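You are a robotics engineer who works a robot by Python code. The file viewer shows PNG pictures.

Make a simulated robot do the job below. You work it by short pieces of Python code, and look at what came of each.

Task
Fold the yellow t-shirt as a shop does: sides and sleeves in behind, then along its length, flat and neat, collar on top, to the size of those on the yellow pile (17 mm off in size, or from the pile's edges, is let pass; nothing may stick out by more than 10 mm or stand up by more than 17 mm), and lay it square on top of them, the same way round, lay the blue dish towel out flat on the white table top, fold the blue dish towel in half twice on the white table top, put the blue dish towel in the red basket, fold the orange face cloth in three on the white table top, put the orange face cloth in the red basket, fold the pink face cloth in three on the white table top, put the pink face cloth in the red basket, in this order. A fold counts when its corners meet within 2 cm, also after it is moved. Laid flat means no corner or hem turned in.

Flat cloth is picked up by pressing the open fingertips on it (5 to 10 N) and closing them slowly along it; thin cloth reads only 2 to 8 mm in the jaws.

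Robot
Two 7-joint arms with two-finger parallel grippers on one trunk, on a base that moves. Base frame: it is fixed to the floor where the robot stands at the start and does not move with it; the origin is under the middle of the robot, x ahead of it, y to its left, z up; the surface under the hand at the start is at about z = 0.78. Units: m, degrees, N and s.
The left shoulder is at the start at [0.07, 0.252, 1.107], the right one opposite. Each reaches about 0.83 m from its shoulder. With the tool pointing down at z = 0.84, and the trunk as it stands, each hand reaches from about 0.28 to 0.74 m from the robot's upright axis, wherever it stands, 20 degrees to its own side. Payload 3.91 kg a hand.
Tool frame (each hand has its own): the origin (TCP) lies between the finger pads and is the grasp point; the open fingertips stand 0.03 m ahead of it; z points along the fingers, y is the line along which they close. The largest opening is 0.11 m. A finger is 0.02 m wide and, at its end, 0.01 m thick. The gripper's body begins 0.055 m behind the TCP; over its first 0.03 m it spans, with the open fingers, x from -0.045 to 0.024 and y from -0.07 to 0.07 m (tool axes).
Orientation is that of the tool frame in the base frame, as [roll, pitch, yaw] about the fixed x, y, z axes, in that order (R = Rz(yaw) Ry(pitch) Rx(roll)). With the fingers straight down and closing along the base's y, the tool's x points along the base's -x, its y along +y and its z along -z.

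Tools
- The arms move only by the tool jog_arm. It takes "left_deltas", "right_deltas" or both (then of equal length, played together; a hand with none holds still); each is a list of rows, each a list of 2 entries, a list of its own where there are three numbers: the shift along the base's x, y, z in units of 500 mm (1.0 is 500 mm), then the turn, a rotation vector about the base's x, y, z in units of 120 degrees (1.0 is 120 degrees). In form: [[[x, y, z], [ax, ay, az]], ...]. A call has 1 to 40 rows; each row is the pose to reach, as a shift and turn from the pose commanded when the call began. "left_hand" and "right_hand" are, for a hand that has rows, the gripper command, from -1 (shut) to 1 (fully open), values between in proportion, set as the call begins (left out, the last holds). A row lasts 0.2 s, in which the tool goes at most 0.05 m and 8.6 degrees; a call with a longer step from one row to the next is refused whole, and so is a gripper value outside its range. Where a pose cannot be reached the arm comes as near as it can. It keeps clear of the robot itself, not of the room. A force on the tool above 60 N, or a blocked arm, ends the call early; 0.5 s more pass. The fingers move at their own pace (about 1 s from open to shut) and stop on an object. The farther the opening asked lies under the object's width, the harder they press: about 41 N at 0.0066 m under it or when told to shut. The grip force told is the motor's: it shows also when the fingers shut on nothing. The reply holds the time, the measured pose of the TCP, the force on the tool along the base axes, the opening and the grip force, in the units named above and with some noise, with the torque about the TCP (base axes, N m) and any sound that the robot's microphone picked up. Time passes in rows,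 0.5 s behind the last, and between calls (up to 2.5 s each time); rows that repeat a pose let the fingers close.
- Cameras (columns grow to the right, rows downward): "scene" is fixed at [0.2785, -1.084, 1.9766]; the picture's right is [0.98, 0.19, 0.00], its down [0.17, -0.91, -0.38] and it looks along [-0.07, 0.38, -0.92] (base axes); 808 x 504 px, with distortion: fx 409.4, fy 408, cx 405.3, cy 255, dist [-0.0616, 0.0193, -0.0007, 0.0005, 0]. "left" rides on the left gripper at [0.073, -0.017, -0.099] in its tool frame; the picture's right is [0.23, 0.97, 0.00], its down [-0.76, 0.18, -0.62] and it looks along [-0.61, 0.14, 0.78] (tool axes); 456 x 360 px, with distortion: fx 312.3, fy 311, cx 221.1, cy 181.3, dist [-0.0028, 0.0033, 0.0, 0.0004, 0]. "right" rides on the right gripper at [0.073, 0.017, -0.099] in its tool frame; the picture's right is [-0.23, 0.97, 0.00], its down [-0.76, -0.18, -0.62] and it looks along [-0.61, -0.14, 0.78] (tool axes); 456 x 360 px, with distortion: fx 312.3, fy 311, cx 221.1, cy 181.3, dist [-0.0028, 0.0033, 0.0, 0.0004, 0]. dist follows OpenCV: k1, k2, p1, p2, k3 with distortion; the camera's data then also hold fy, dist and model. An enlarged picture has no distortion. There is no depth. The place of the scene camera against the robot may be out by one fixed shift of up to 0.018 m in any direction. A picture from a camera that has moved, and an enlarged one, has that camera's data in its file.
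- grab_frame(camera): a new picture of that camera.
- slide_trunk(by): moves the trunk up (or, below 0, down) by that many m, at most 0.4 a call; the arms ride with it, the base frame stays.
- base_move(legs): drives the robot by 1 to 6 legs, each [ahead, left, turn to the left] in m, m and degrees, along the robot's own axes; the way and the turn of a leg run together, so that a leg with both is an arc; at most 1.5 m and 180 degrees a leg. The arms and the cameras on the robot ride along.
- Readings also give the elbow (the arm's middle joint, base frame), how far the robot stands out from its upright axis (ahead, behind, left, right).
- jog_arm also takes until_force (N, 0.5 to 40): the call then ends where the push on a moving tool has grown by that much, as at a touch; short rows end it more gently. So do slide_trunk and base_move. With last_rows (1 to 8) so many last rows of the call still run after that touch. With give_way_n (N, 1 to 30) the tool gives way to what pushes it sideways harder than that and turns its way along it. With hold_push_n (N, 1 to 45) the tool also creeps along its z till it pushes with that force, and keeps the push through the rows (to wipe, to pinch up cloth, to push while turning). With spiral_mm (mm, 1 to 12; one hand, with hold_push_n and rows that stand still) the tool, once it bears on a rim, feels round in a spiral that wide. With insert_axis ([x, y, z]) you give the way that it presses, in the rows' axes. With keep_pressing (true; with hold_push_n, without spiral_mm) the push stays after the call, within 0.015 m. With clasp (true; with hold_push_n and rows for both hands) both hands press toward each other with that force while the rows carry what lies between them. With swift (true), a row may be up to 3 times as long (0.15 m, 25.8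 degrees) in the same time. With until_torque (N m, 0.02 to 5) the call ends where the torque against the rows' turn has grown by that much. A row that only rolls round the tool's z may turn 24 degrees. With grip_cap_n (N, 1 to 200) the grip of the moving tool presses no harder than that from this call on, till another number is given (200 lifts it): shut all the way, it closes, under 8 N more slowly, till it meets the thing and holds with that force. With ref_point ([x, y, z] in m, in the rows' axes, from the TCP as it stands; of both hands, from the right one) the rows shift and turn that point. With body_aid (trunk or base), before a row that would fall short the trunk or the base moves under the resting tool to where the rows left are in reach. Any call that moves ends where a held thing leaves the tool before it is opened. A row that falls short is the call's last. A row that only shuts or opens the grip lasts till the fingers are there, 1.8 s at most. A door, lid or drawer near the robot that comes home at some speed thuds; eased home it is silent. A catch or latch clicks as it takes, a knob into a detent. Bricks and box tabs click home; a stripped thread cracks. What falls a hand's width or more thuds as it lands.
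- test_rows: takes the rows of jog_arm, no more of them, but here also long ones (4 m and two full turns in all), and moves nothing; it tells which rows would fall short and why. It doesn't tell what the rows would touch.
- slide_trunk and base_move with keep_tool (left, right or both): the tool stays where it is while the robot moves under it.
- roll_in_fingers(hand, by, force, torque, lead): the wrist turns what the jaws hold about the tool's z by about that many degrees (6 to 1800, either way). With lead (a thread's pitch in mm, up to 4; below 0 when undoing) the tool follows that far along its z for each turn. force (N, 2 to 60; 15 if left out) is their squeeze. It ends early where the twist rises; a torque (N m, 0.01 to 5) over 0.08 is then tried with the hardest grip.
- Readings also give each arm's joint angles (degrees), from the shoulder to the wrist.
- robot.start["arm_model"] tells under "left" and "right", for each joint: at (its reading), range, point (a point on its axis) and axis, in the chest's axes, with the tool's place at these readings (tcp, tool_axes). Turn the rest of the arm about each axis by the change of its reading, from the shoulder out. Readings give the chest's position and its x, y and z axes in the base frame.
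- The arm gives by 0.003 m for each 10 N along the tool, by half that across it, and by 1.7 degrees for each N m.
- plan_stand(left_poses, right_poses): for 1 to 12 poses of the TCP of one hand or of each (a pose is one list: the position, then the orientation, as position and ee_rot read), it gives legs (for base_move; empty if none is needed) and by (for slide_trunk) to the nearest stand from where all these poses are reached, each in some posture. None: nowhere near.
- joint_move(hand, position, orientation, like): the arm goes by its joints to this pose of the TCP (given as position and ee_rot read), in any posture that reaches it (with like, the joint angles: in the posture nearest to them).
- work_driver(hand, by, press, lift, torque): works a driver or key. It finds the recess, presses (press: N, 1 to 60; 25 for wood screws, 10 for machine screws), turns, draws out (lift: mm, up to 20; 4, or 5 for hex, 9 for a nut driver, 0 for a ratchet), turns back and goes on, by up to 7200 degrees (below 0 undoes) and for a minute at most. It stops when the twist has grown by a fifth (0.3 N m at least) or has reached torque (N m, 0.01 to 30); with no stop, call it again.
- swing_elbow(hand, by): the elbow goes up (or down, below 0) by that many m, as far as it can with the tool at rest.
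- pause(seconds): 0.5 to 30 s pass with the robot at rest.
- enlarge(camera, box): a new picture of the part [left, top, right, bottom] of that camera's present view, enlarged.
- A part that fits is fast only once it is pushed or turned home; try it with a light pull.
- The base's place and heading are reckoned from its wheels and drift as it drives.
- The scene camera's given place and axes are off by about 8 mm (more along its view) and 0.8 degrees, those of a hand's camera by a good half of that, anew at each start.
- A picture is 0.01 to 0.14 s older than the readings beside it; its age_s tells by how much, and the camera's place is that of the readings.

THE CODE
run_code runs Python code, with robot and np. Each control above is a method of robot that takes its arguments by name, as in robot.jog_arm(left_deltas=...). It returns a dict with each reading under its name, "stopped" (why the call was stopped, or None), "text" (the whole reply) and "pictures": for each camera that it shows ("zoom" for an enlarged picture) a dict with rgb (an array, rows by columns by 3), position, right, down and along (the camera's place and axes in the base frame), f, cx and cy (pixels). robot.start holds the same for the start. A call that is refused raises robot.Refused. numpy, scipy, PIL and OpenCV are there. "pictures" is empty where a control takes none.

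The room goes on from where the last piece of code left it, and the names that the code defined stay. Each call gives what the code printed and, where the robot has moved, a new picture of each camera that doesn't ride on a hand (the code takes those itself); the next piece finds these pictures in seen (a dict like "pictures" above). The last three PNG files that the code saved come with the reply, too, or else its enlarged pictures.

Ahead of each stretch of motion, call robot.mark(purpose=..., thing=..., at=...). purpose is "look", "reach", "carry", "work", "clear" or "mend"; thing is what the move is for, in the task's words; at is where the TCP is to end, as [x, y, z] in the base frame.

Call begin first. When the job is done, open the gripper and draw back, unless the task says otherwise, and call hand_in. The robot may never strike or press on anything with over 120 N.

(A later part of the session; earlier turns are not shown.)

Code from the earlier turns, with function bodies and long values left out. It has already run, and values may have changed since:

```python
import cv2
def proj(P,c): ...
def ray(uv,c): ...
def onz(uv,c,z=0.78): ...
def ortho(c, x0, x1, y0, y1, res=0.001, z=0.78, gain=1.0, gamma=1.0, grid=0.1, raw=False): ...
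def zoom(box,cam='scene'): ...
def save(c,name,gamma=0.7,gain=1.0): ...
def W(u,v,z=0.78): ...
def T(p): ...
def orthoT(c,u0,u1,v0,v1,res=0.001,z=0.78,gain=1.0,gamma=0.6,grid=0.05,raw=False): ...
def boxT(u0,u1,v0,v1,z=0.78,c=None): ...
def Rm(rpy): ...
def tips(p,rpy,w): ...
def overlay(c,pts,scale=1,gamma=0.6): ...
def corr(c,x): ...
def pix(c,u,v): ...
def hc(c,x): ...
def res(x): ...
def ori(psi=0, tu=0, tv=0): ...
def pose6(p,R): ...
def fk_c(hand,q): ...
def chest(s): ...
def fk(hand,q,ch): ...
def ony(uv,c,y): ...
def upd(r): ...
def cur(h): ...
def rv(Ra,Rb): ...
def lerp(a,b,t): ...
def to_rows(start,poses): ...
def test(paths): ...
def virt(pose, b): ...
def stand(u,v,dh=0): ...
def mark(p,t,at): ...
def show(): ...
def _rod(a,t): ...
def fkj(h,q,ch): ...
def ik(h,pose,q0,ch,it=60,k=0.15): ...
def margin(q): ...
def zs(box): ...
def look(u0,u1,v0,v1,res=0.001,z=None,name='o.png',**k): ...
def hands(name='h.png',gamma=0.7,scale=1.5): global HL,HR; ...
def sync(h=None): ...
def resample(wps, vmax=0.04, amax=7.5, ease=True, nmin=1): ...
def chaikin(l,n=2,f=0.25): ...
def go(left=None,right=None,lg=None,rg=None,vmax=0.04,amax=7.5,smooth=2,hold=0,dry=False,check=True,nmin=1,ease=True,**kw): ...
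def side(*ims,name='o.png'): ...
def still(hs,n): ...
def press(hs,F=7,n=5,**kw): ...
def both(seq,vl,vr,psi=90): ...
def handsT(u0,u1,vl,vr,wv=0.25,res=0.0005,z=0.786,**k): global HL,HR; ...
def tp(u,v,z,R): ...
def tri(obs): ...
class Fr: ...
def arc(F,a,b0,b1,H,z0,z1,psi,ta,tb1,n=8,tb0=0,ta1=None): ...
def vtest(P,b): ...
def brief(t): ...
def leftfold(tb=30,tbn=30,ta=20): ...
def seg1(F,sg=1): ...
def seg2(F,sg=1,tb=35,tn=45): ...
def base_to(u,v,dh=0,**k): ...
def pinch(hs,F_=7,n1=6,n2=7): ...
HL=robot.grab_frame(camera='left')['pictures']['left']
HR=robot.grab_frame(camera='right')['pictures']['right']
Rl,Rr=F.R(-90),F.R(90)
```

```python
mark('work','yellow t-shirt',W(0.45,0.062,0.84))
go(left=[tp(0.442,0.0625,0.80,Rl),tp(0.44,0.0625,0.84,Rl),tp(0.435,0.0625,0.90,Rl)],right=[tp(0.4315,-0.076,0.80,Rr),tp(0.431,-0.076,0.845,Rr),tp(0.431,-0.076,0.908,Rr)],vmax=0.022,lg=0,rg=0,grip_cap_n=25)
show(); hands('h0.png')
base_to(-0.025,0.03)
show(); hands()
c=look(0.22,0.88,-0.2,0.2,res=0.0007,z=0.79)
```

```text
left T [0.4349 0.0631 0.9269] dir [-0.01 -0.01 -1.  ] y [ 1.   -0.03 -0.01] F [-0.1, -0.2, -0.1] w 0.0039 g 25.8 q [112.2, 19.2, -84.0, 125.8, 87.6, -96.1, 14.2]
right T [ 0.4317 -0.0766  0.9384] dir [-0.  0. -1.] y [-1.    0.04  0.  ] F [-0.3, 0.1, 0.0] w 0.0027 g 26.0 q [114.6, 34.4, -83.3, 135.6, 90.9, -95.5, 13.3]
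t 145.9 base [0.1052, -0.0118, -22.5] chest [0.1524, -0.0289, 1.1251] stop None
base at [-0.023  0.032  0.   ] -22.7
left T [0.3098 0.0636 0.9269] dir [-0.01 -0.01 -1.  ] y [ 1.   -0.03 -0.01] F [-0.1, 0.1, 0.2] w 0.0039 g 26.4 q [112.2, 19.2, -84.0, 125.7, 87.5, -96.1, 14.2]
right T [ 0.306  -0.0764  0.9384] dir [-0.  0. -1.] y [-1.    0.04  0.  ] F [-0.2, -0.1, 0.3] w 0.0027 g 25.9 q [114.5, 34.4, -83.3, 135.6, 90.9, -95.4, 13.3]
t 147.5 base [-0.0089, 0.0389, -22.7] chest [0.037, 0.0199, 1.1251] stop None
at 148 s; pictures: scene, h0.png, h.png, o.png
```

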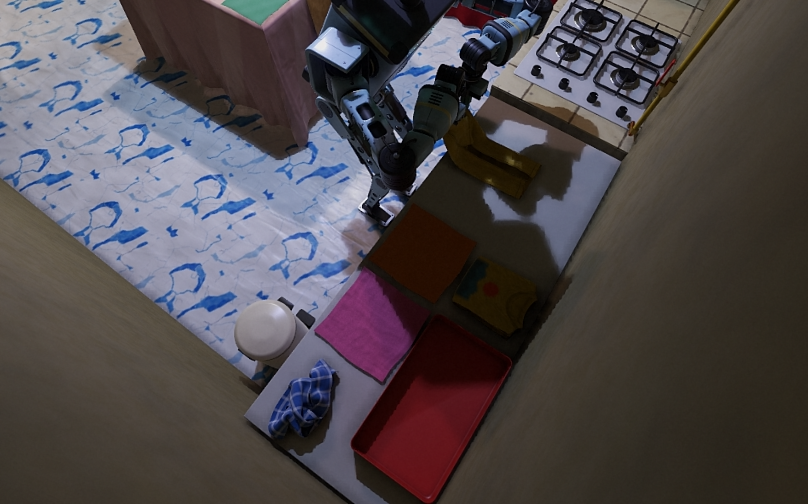

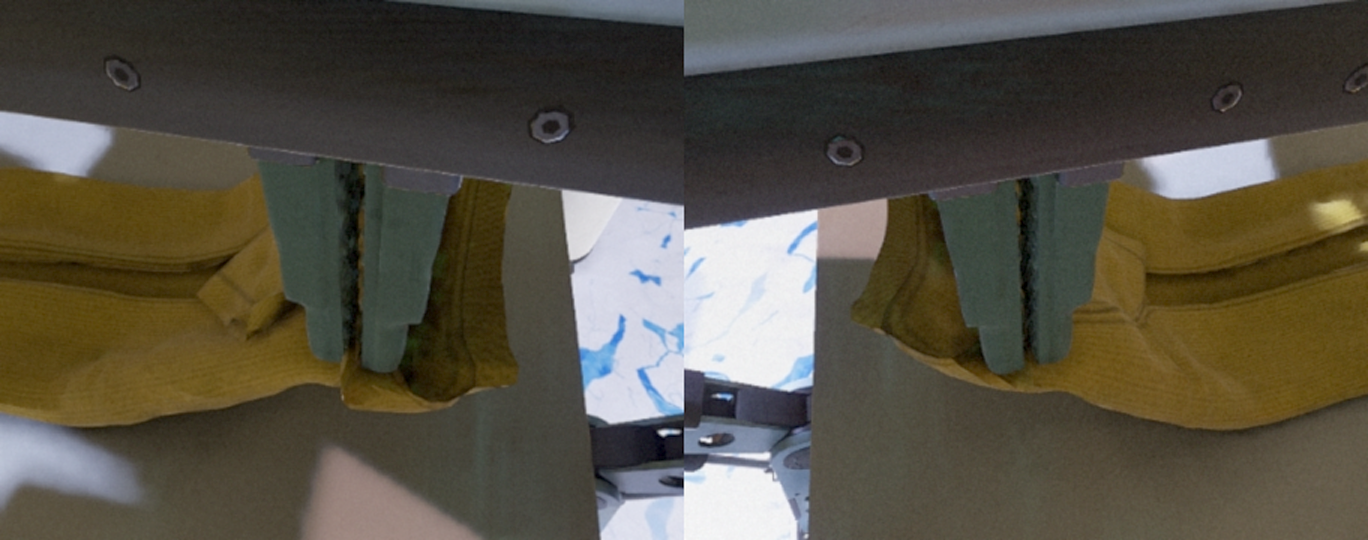

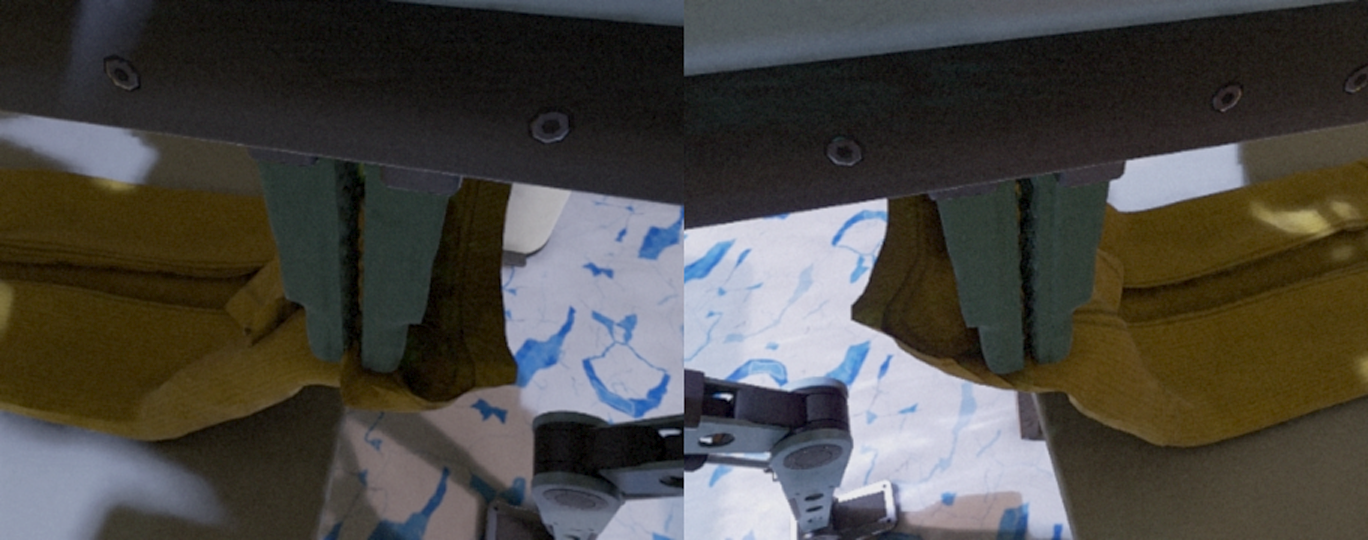

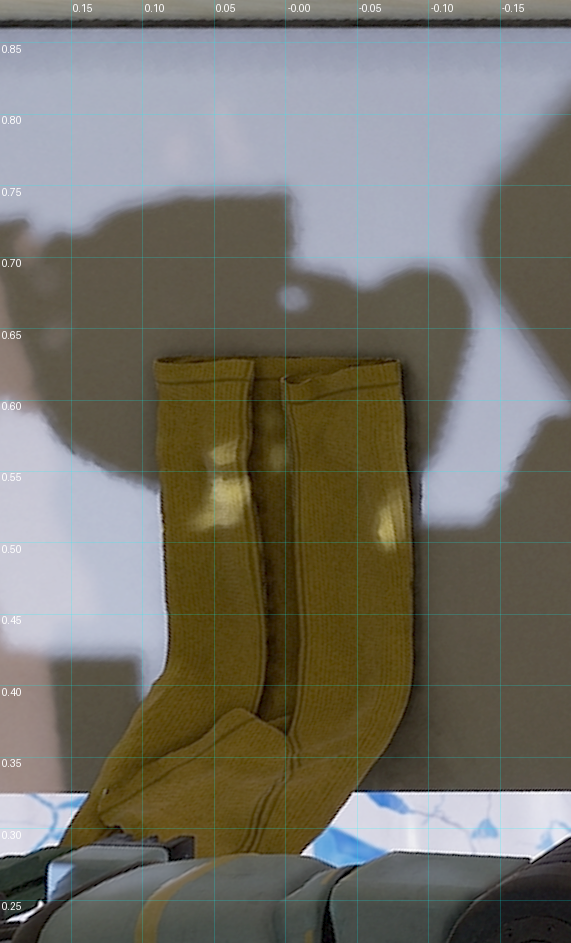

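```python
F0=Fr(0,0,0)
def pair(seq,vl=0.066,vr=-0.073,dz=0.010,du=0.0):
    L=[];R=[]
    for u,z,t,k in seq:   # k: 0 hanging .. 1 laid
        L.append(F0.tip(u-0.005*k,vl,z-dz*(1-k)/2,-90,t)); R.append(F0.tip(u+0.005*k,vr,z+dz*(1-k)/2,90,t))
    return dict(left=L,right=R)
for t in(-25,-30,-35,-40,-45):
    seq=[(0.305,0.95,-8,0),(0.30,1.0,-15,0),(0.34,0.95,t*0.8,0.3),(0.40,0.88,t,0.7),(0.455,0.815,t,1)]
    print(t,end=' '); print(brief(go(**pair(seq),dry=True)))
```

```text
-25 10 rows: every row is in reach
OK
-30 10 rows: every row is in reach
OK
-35 10 rows: every row is in reach
OK
-40 11 rows: every row is in reach
OK
-45 11 rows: every row is in reach
OK
at 148 s; pictures: scene
```

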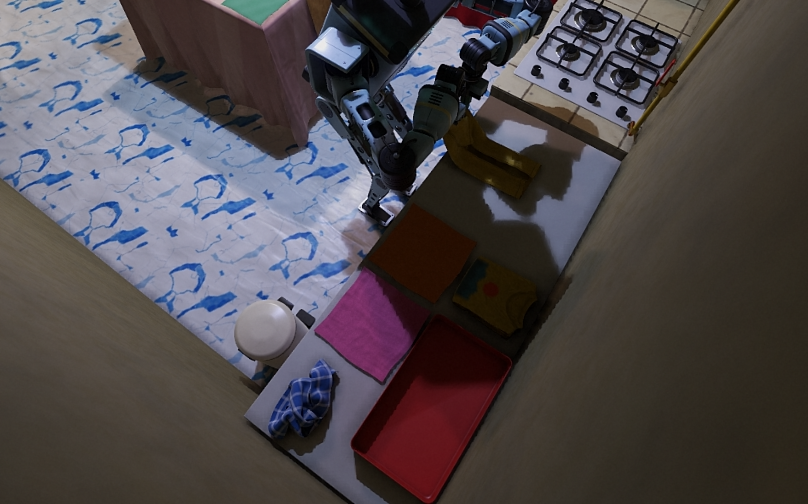

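```python
go(**pair([(0.302,0.95,-12,0),(0.298,0.99,-28,0)]),vmax=0.02,amax=5)
show(); hands()
c=look(0.22,0.62,-0.2,0.3,res=0.0007,z=0.79)
```

```text
left T [0.312  0.0657 1.0119] dir [-0.47 -0.   -0.88] y [ 0.88 -0.   -0.47] F [-0.1, 0.2, -0.1] w 0.0035 g 25.8 q [116.4, 18.9, -76.9, 108.3, 120.6, -101.1, 5.1]
right T [ 0.3122 -0.0726  1.0216] dir [-0.47 -0.   -0.88] y [-0.88 -0.    0.47] F [-0.6, -0.1, -0.1] w 0.0027 g 25.5 q [118.6, 31.8, -77.0, 115.7, 124.2, -102.8, 0.8]
t 149.5 base [-0.0093, 0.039, -22.7] chest [0.0371, 0.02, 1.1268] stop None
at 150 s; pictures: scene, h.png, o.png
```

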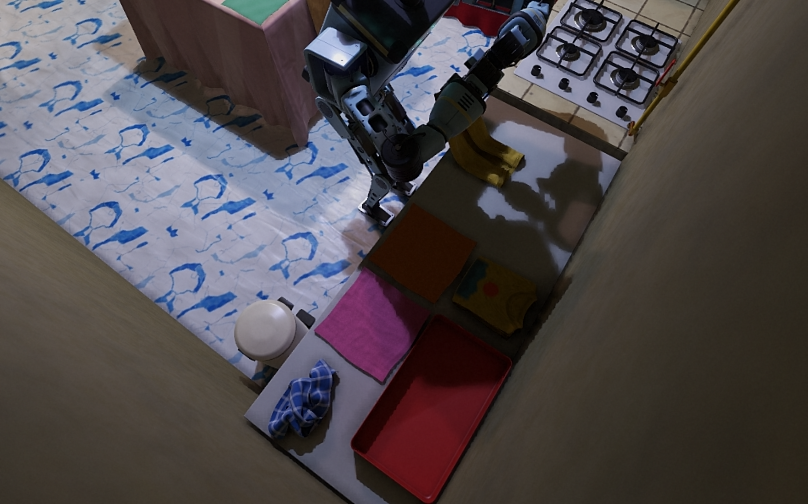

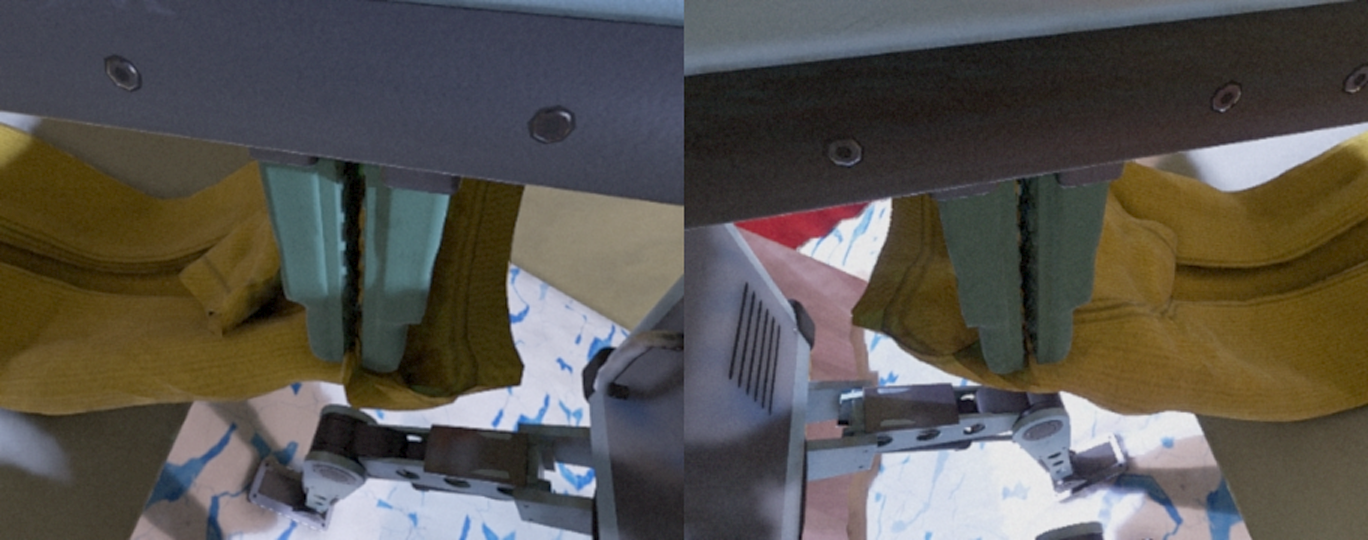

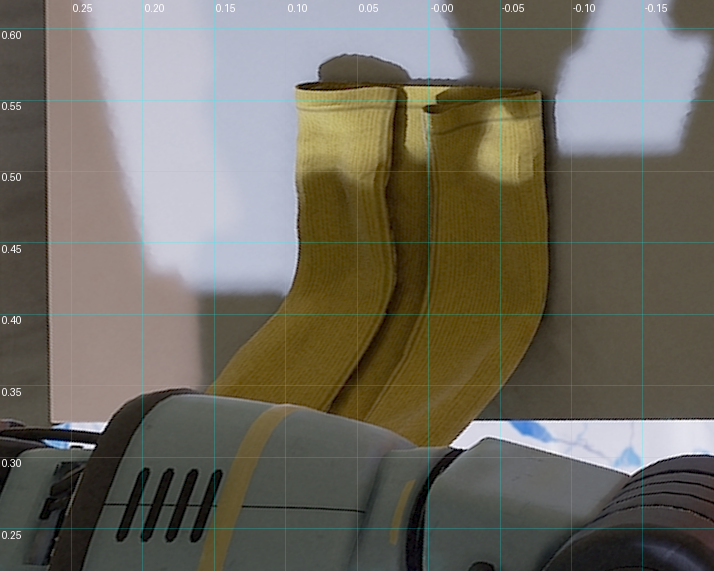

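```python
go(**pair([(0.252,0.995,-32,0)]),vmax=0.02,amax=5)
c=look(0.22,0.62,-0.2,0.3,res=0.0007,z=0.79,name='o0.png')
go(**pair([(0.30,0.975,-40,0.1),(0.36,0.915,-45,0.45)],vl=0.068,vr=-0.071),vmax=0.018,amax=5)
show(); hands()
c=look(0.22,0.62,-0.2,0.3,res=0.0007,z=0.79)
```

```text
left T [0.3791 0.068  0.933 ] dir [-0.7   0.   -0.71] y [ 0.71 -0.   -0.7 ] F [-0.1, -0.4, 0.3] w 0.0035 g 25.0 q [111.6, 14.7, -88.3, 83.0, 125.7, -104.8, -16.6]
right T [ 0.384  -0.0708  0.9385] dir [-0.71  0.   -0.71] y [-0.71  0.    0.71] F [-0.4, 0.1, 0.0] w 0.0027 g 25.9 q [113.5, 25.4, -90.1, 89.3, 127.1, -106.2, -20.4]
t 153.9 base [-0.0093, 0.039, -22.7] chest [0.0376, 0.0196, 1.125] stop None
at 155 s; pictures: scene, o0.png, h.png, o.png
```

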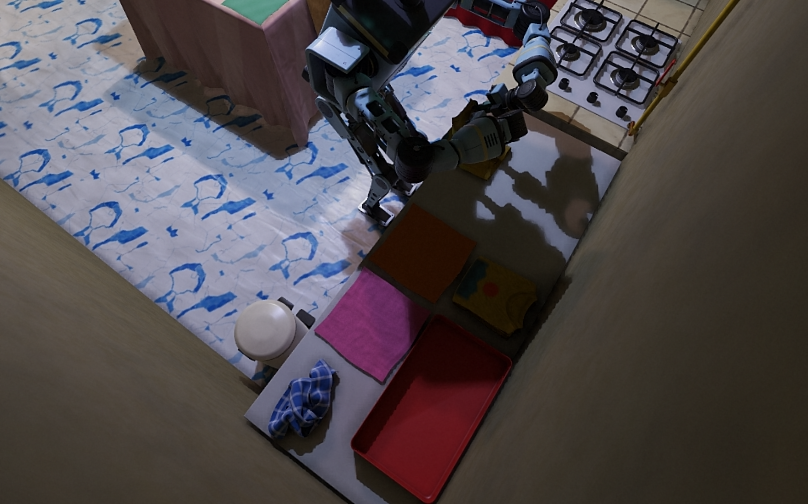

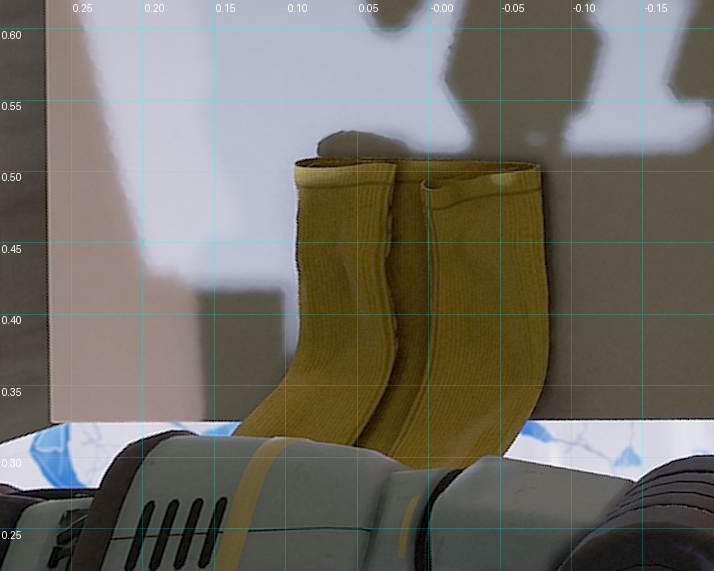

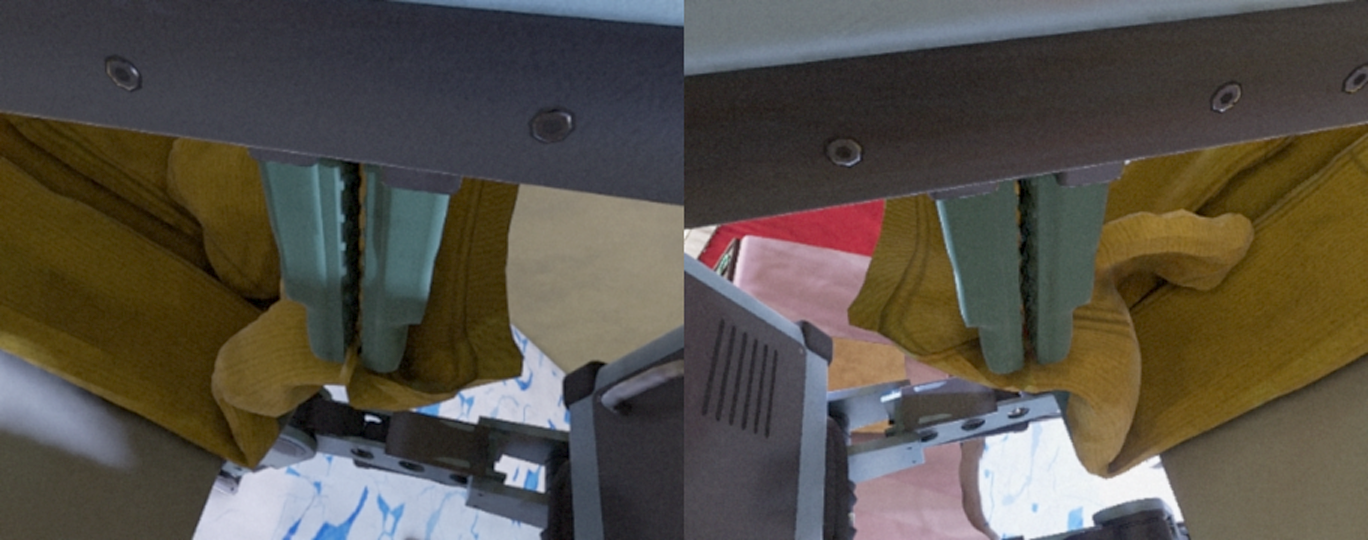

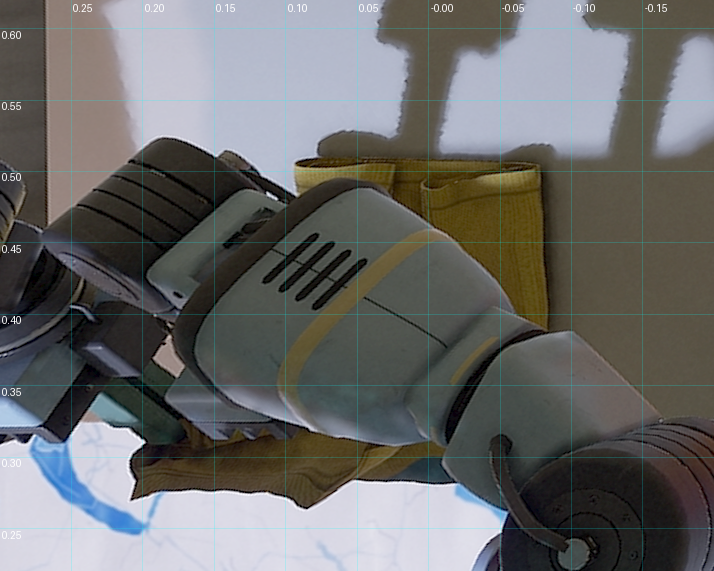

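```python
seq=[(0.40,0.875,-48,0.7),(0.435,0.84,-50,0.9),(0.452,0.818,-50,1)]
print(brief(go(**pair(seq,vl=0.070,vr=-0.069),dry=True)))
try:
    go(**pair(seq,vl=0.070,vr=-0.069),vmax=0.015,amax=5)
except Exception as e:
    seq=[(0.40,0.875,-45,0.7),(0.435,0.84,-45,0.9),(0.452,0.818,-45,1)]
    go(**pair(seq,vl=0.070,vr=-0.069),vmax=0.015,amax=5)
show(); hands()
c=look(0.22,0.62,-0.2,0.3,res=0.0007,z=0.79)
```

```text
5 rows: every row is in reach
OK
left T [0.4695 0.0698 0.8376] dir [-0.76  0.   -0.65] y [ 0.65  0.   -0.76] F [-0.4, -0.5, 0.4] w 0.0035 g 25.7 q [105.3, -3.6, -96.5, 34.5, 119.0, -114.6, -47.6]
right T [ 0.4802 -0.0687  0.8375] dir [-0.76 -0.   -0.64] y [-0.64  0.01  0.76] F [-0.2, -0.2, 0.7] w 0.0027 g 25.9 q [107.9, 5.4, -102.6, 41.4, 123.0, -113.6, -51.0]
t 160.6 base [-0.0093, 0.039, -22.7] chest [0.0376, 0.0197, 1.1253] stop None
at 161 s; pictures: scene, h.png, o.png
```

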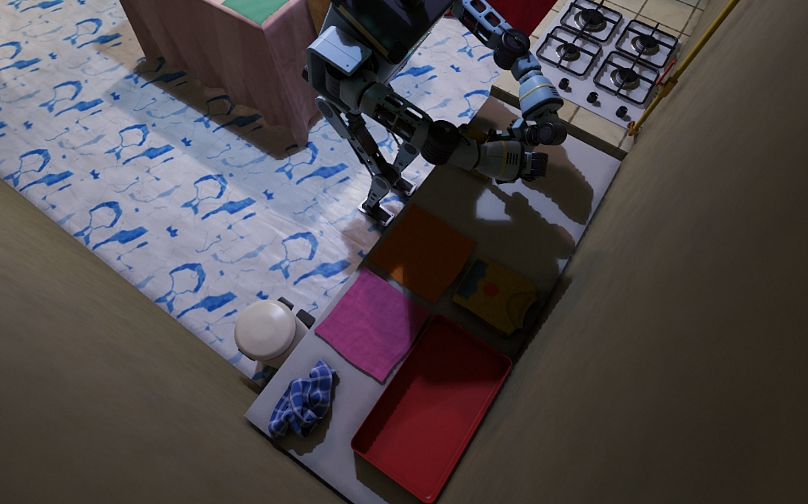

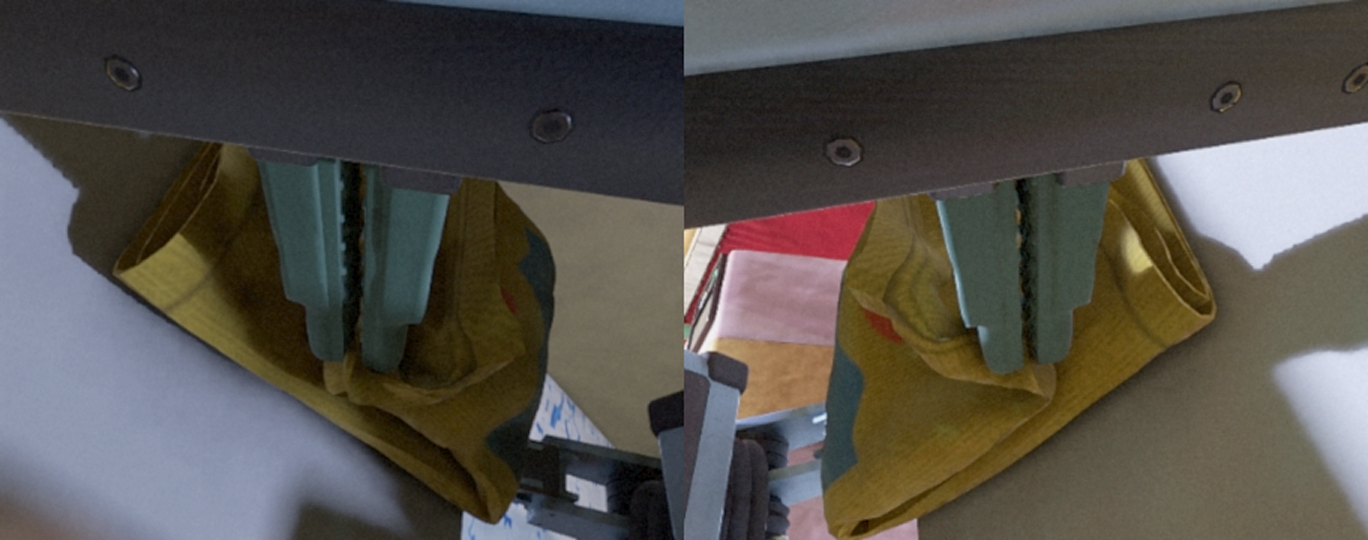

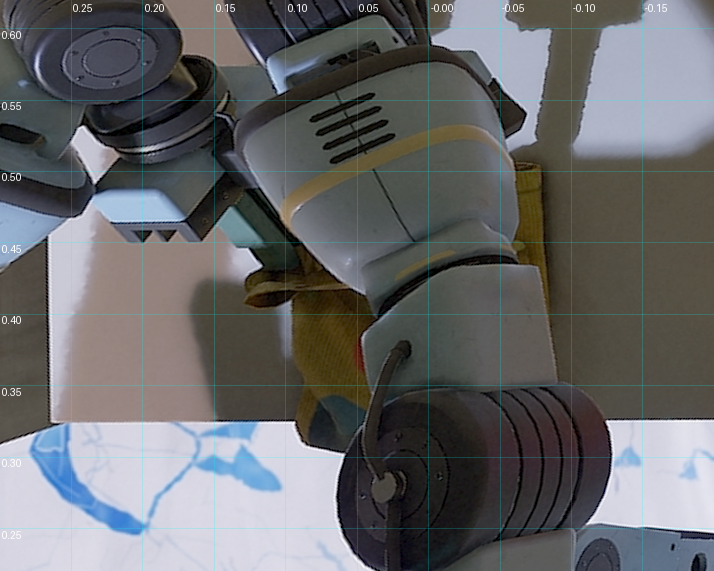

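```python
mark('clear','yellow t-shirt',W(0.50,0.14,0.95))
go(**pair([(0.453,0.815,-49,1)],vl=0.070,vr=-0.069),lg=0.016,rg=0.016,hold=2)
L=[F0.tip(0.475,0.07,0.822,-90,-40),F0.tip(0.515,0.075,0.85,-90,-25),F0.tip(0.52,0.12,0.91,-90,-10)]
R=[F0.tip(0.485,-0.069,0.822,90,-40),F0.tip(0.525,-0.075,0.85,90,-25),F0.tip(0.53,-0.16,0.91,90,-10)]
go(left=L,right=R,vmax=0.025,amax=6)
show(); hands()
c=look(0.22,0.62,-0.2,0.3,res=0.0007,z=0.79)
```

```text
left T [0.5259 0.1195 0.9391] dir [-0.17 -0.   -0.99] y [ 0.99  0.   -0.17] F [-0.1, 0.0, 0.0] w 0.0156 g 0.0 q [124.6, 18.2, -97.9, 76.4, 105.3, -90.9, -32.9]
right T [ 0.5354 -0.1599  0.9392] dir [-0.18  0.   -0.98] y [-0.98  0.    0.18] F [-0.1, -0.1, 0.4] w 0.016 g 0.1 q [127.7, 31.3, -103.0, 80.3, 106.9, -90.3, -42.6]
t 164.2 base [-0.0092, 0.0391, -22.7] chest [0.0375, 0.02, 1.1259] stop None
at 164 s; pictures: scene, h.png, o.png
```

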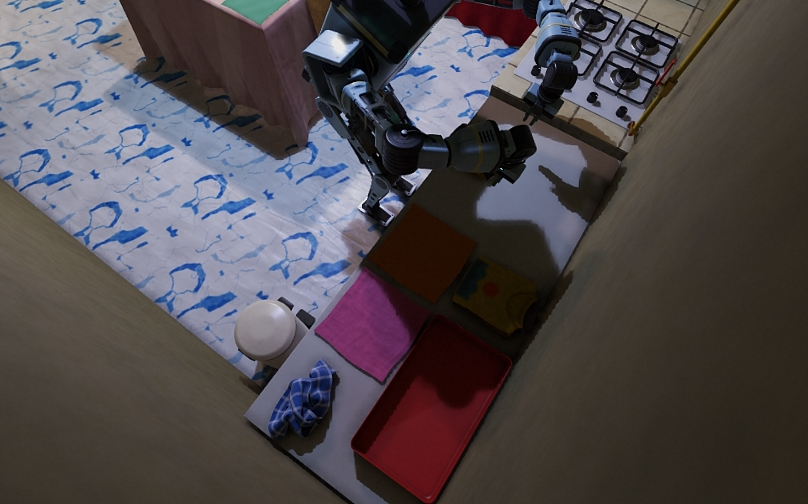

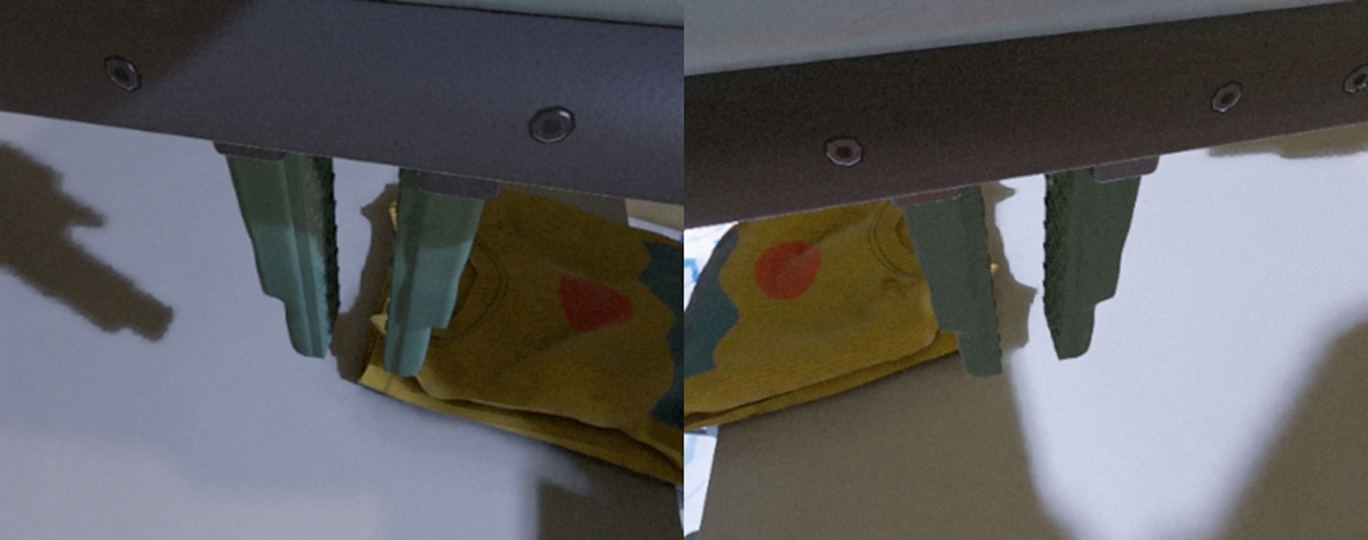

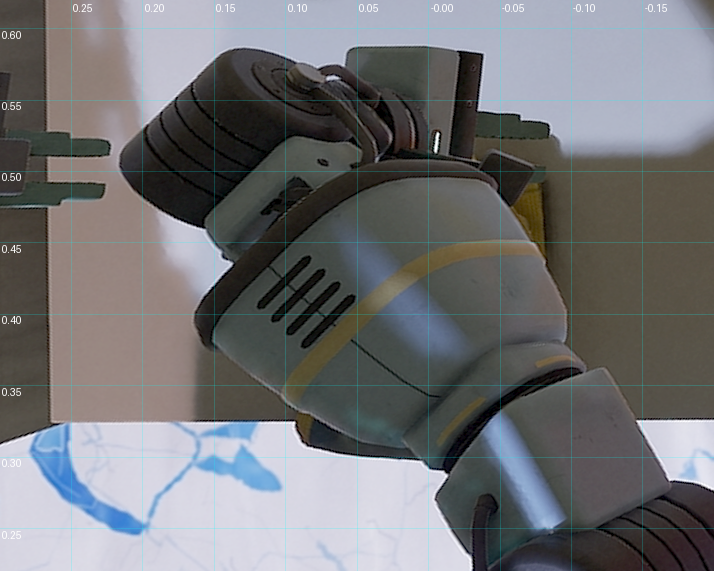

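```python
mark('reach','yellow t-shirt',W(0.36,0.14,0.90))
go(left=[F0.tip(0.36,0.15,0.86,-90,10)],right=[F0.tip(0.36,-0.15,0.86,90,10)],lg=0.11,rg=0.11,hold=1)
show(); hands()
side(orthoT(HL,0.26,0.55,-0.12,0.14,res=0.0005,z=0.805,grid=0.02),orthoT(HR,0.26,0.55,-0.14,0.12,res=0.0005,z=0.805,grid=0.02),name='ho.png')
c=look(0.26,0.55,-0.14,0.14,res=0.0005,z=0.805,grid=0.02)
```

```text
left T [0.3552 0.1504 0.889 ] dir [ 0.17 -0.01 -0.99] y [0.99 0.   0.17] F [0.1, 0.1, 0.2] w 0.11 g 0.0 q [126.2, 35.0, -105.6, 133.0, 76.9, -78.7, 9.5]
right T [ 0.3553 -0.1501  0.889 ] dir [ 0.17  0.   -0.99] y [-0.99 -0.   -0.17] F [-0.6, -0.4, 0.0] w 0.11 g 0.0 q [129.0, 48.3, -109.6, 137.7, 75.7, -77.0, 1.1]
t 166.0 base [-0.0092, 0.039, -22.7] chest [0.0381, 0.0195, 1.1236] stop None
at 166 s; pictures: scene, h.png, ho.png, o.png
```

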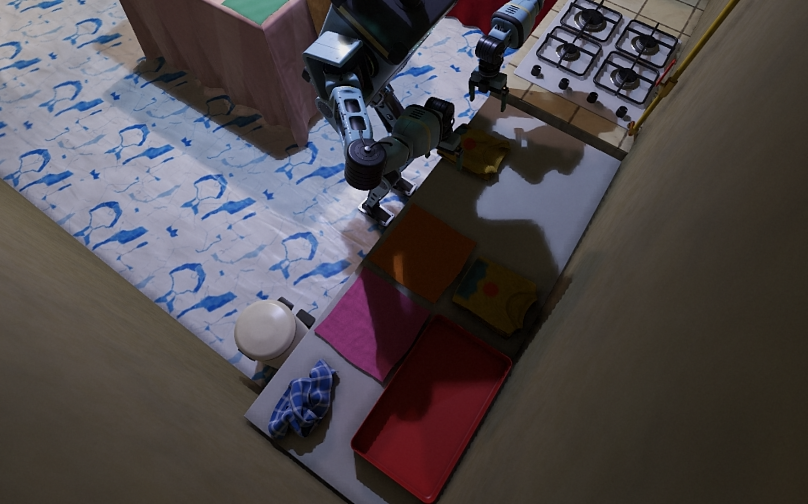

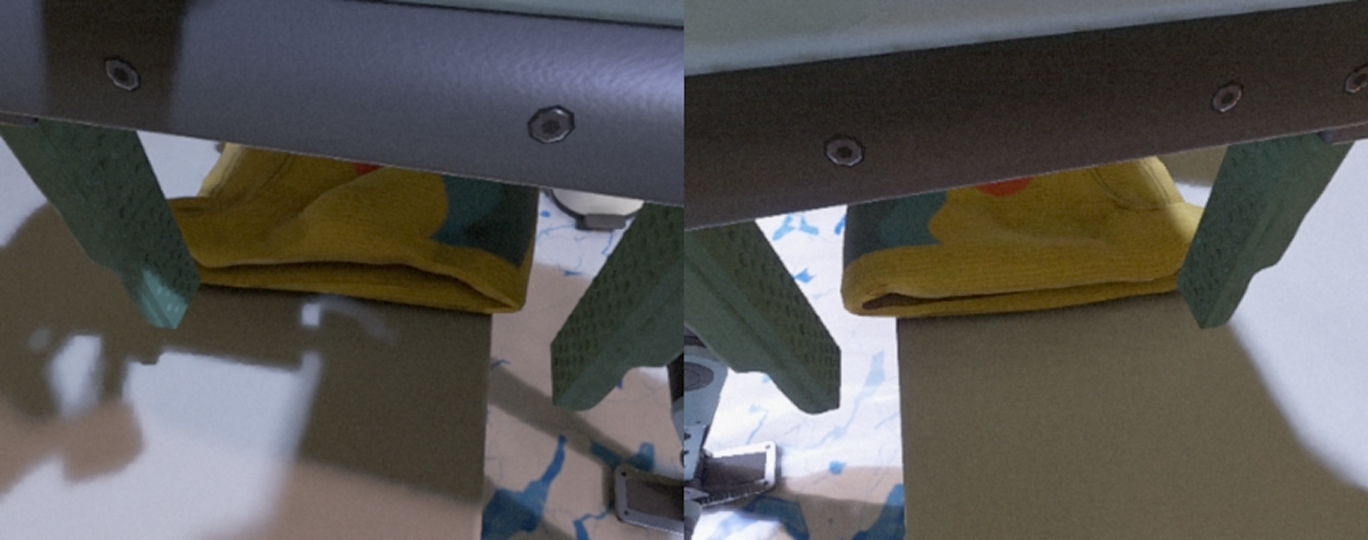

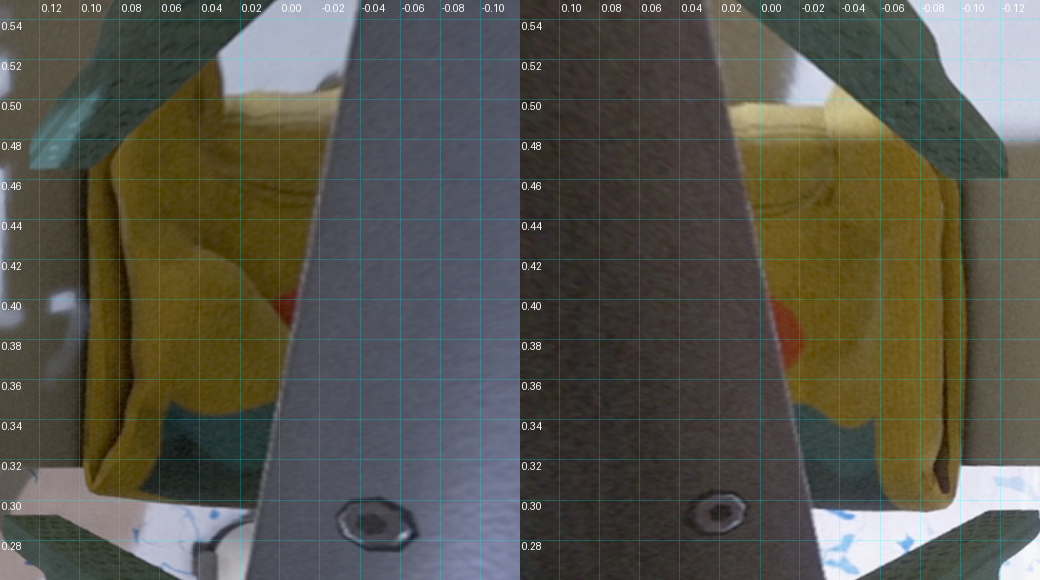

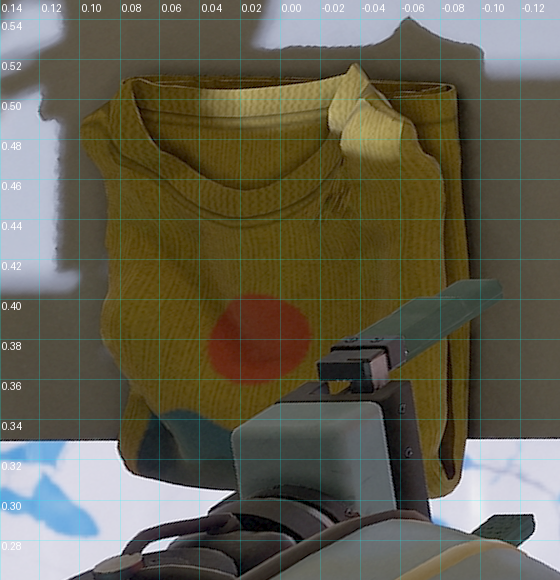

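```python
a=zoom([60,130,360,280],'left')['rgb'][::-1,::-1]; b=zoom([90,130,390,280],'right')['rgb'][::-1,::-1]
save(cv2.resize(np.vstack([a,b]),None,fx=1.6,fy=1.6,interpolation=cv2.INTER_CUBIC),'a.png',gamma=0.55,gain=1.2)
save(zoom([440,120,520,185]),'b.png',gamma=0.5,gain=1.2)
```

```text
at 166 s; pictures: a.png, b.png
```

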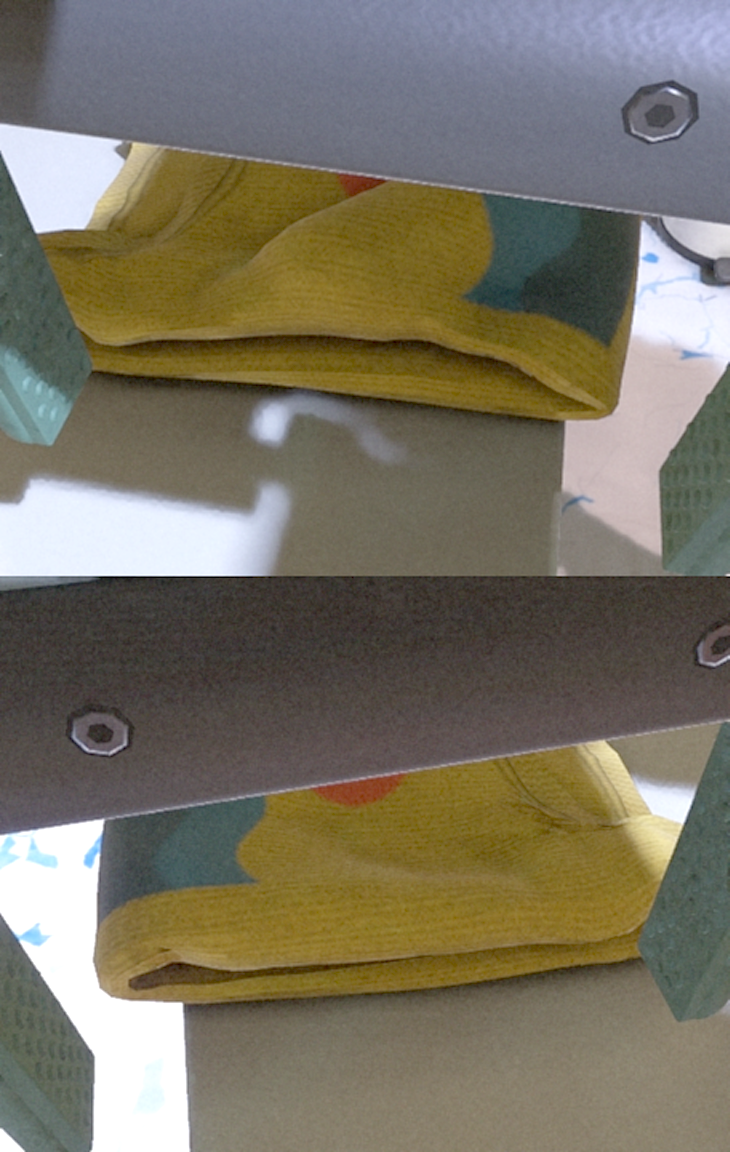

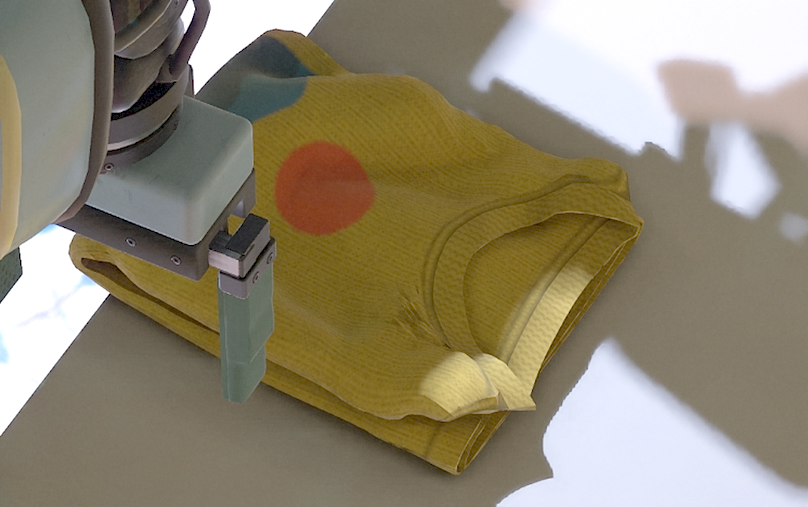

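```python
mark('work','yellow t-shirt',W(0.385,0.045,0.825))
Rl,Rr=ori(-90),ori(90)
go(left=[tp(0.38,0.06,0.875,Rl),tp(0.385,0.048,0.85,Rl),tp(0.385,0.048,0.803,Rl)],right=[tp(0.46,-0.10,0.875,Rr),tp(0.485,-0.068,0.85,Rr),tp(0.487,-0.066,0.803,Rr)],lg=0.0,rg=0.0,vmax=0.02,grip_cap_n=200)
press(('left','right'),10,6); show(); hands('h0.png')
go(left=[tp(0.385,0.048,0.85,Rl),tp(0.40,0.10,0.87,Rl),tp(0.42,0.13,0.87,Rl)],right=[tp(0.487,-0.066,0.85,Rr),tp(0.44,-0.13,0.87,Rr),tp(0.38,-0.16,0.87,Rr)],lg=0.09,rg=0.09,hold=1)
hands()
c=look(0.26,0.55,-0.14,0.14,res=0.0005,z=0.805,grid=0.02)
```

```text
left T [0.3849 0.0474 0.8214] dir [ 0. -0. -1.] y [1. 0. 0.] F [0.3, 0.8, 8.1] w 0.0 g 28.4 q [116.3, 15.1, -105.9, 107.1, 82.8, -74.9, 3.2]
right T [ 0.4875 -0.0653  0.8196] dir [ 0.  0. -1.] y [-1.  0. -0.] F [-0.7, -0.6, 8.8] w 0.0 g 31.9 q [117.9, 24.5, -107.4, 94.0, 88.2, -72.3, -19.9]
t 170.2 base [-0.0093, 0.039, -22.7] chest [0.0365, 0.0201, 1.1254] stop None
at 172 s; pictures: scene, h0.png, h.png, o.png
```

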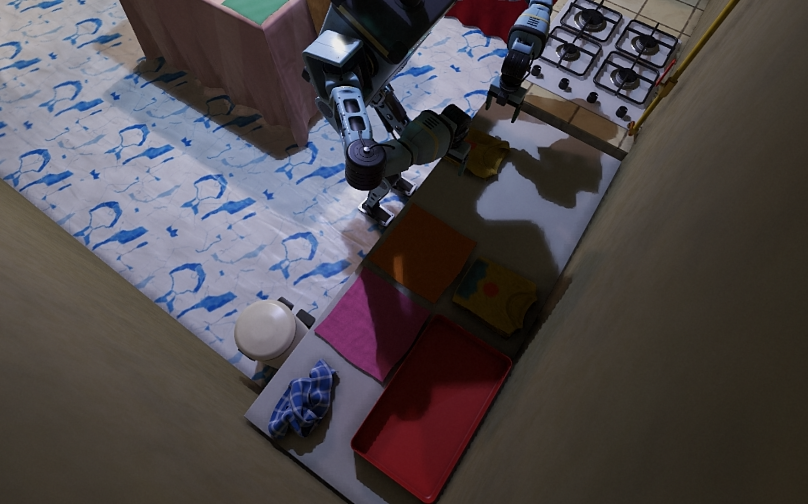

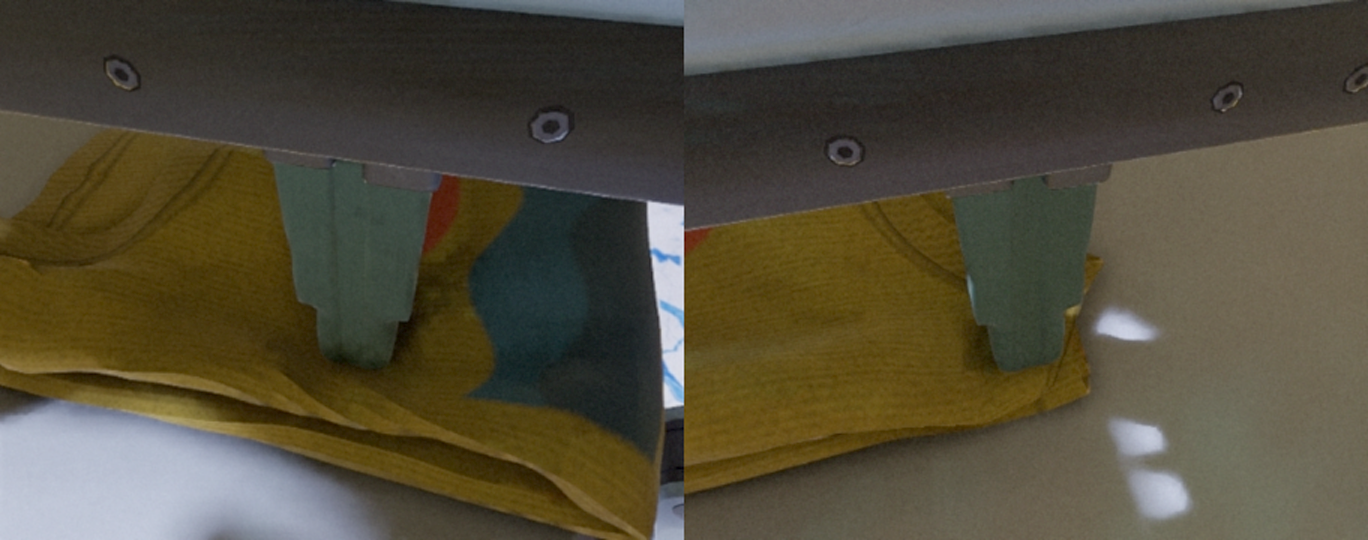

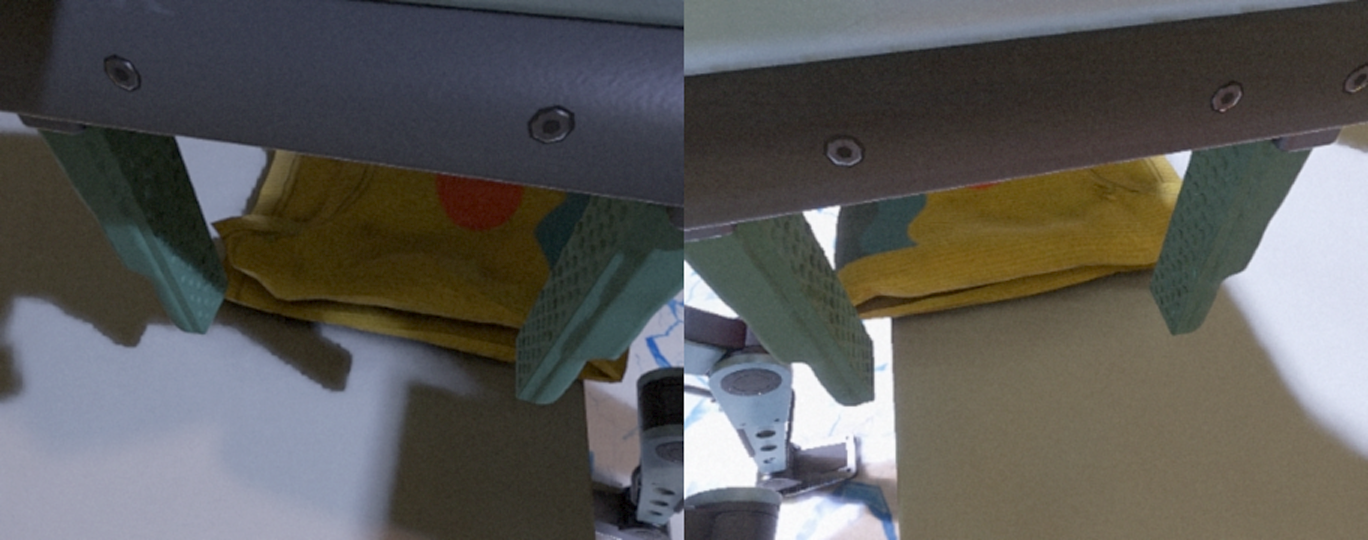

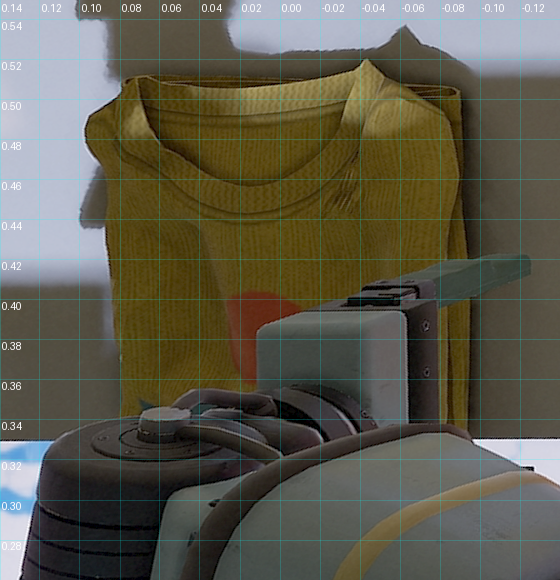

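```python
mark('work','yellow t-shirt',W(0.432,0.066,0.82))
go(left=[tp(0.433,0.072,0.85,Rl),tp(0.433,0.066,0.80,Rl)],lg=0.11,vmax=0.025)
press(('left',),12,5); show()
go(left=[tp(0.433,0.066,0.85,Rl),tp(0.38,0.12,0.88,ori(-90,10))],vmax=0.03)
hands()
c=look(0.26,0.55,-0.14,0.14,res=0.0005,z=0.805,grid=0.02)
for ub in(-0.12,-0.16,-0.2):
  for t in(60,70):
    seq=[(0.33,0.87,25),(0.275,0.83,t),(0.27,0.80,t),(0.318,0.795,t),(0.33,0.9,t),(0.35,1.0,t)]
    P={'left':[F0.tip(u,0.062,z,-90,tt) for u,z,tt in seq],'right':[F0.tip(u,-0.068,z,90,tt) for u,z,tt in seq]}
    print(ub,t,brief(vtest(P,stand(ub,0.0))))
```

```text
left T [0.4335 0.0663 0.82  ] dir [-0.  0. -1.] y [ 1.  0. -0.] F [0.0, 1.1, 11.0] w 0.11 g 0.1 q [116.0, 17.2, -104.9, 99.4, 84.9, -75.1, -6.8]
right T [ 0.3792 -0.1603  0.8958] dir [-0.01 -0.   -1.  ] y [-1.   -0.    0.01] F [-0.3, -0.6, -0.1] w 0.0905 g 0.1 q [127.8, 48.3, -106.3, 126.5, 89.6, -78.9, -12.5]
t 174.9 base [-0.0093, 0.0391, -22.7] chest [0.037, 0.0201, 1.1248] stop None
-0.12 60 OK
-0.12 70 left 3  the arm would meet the robot's body 0.024
-0.16 60 OK
-0.16 70 OK
-0.2 60 OK
-0.2 70 OK
at 177 s; pictures: scene, h.png, o.png
```

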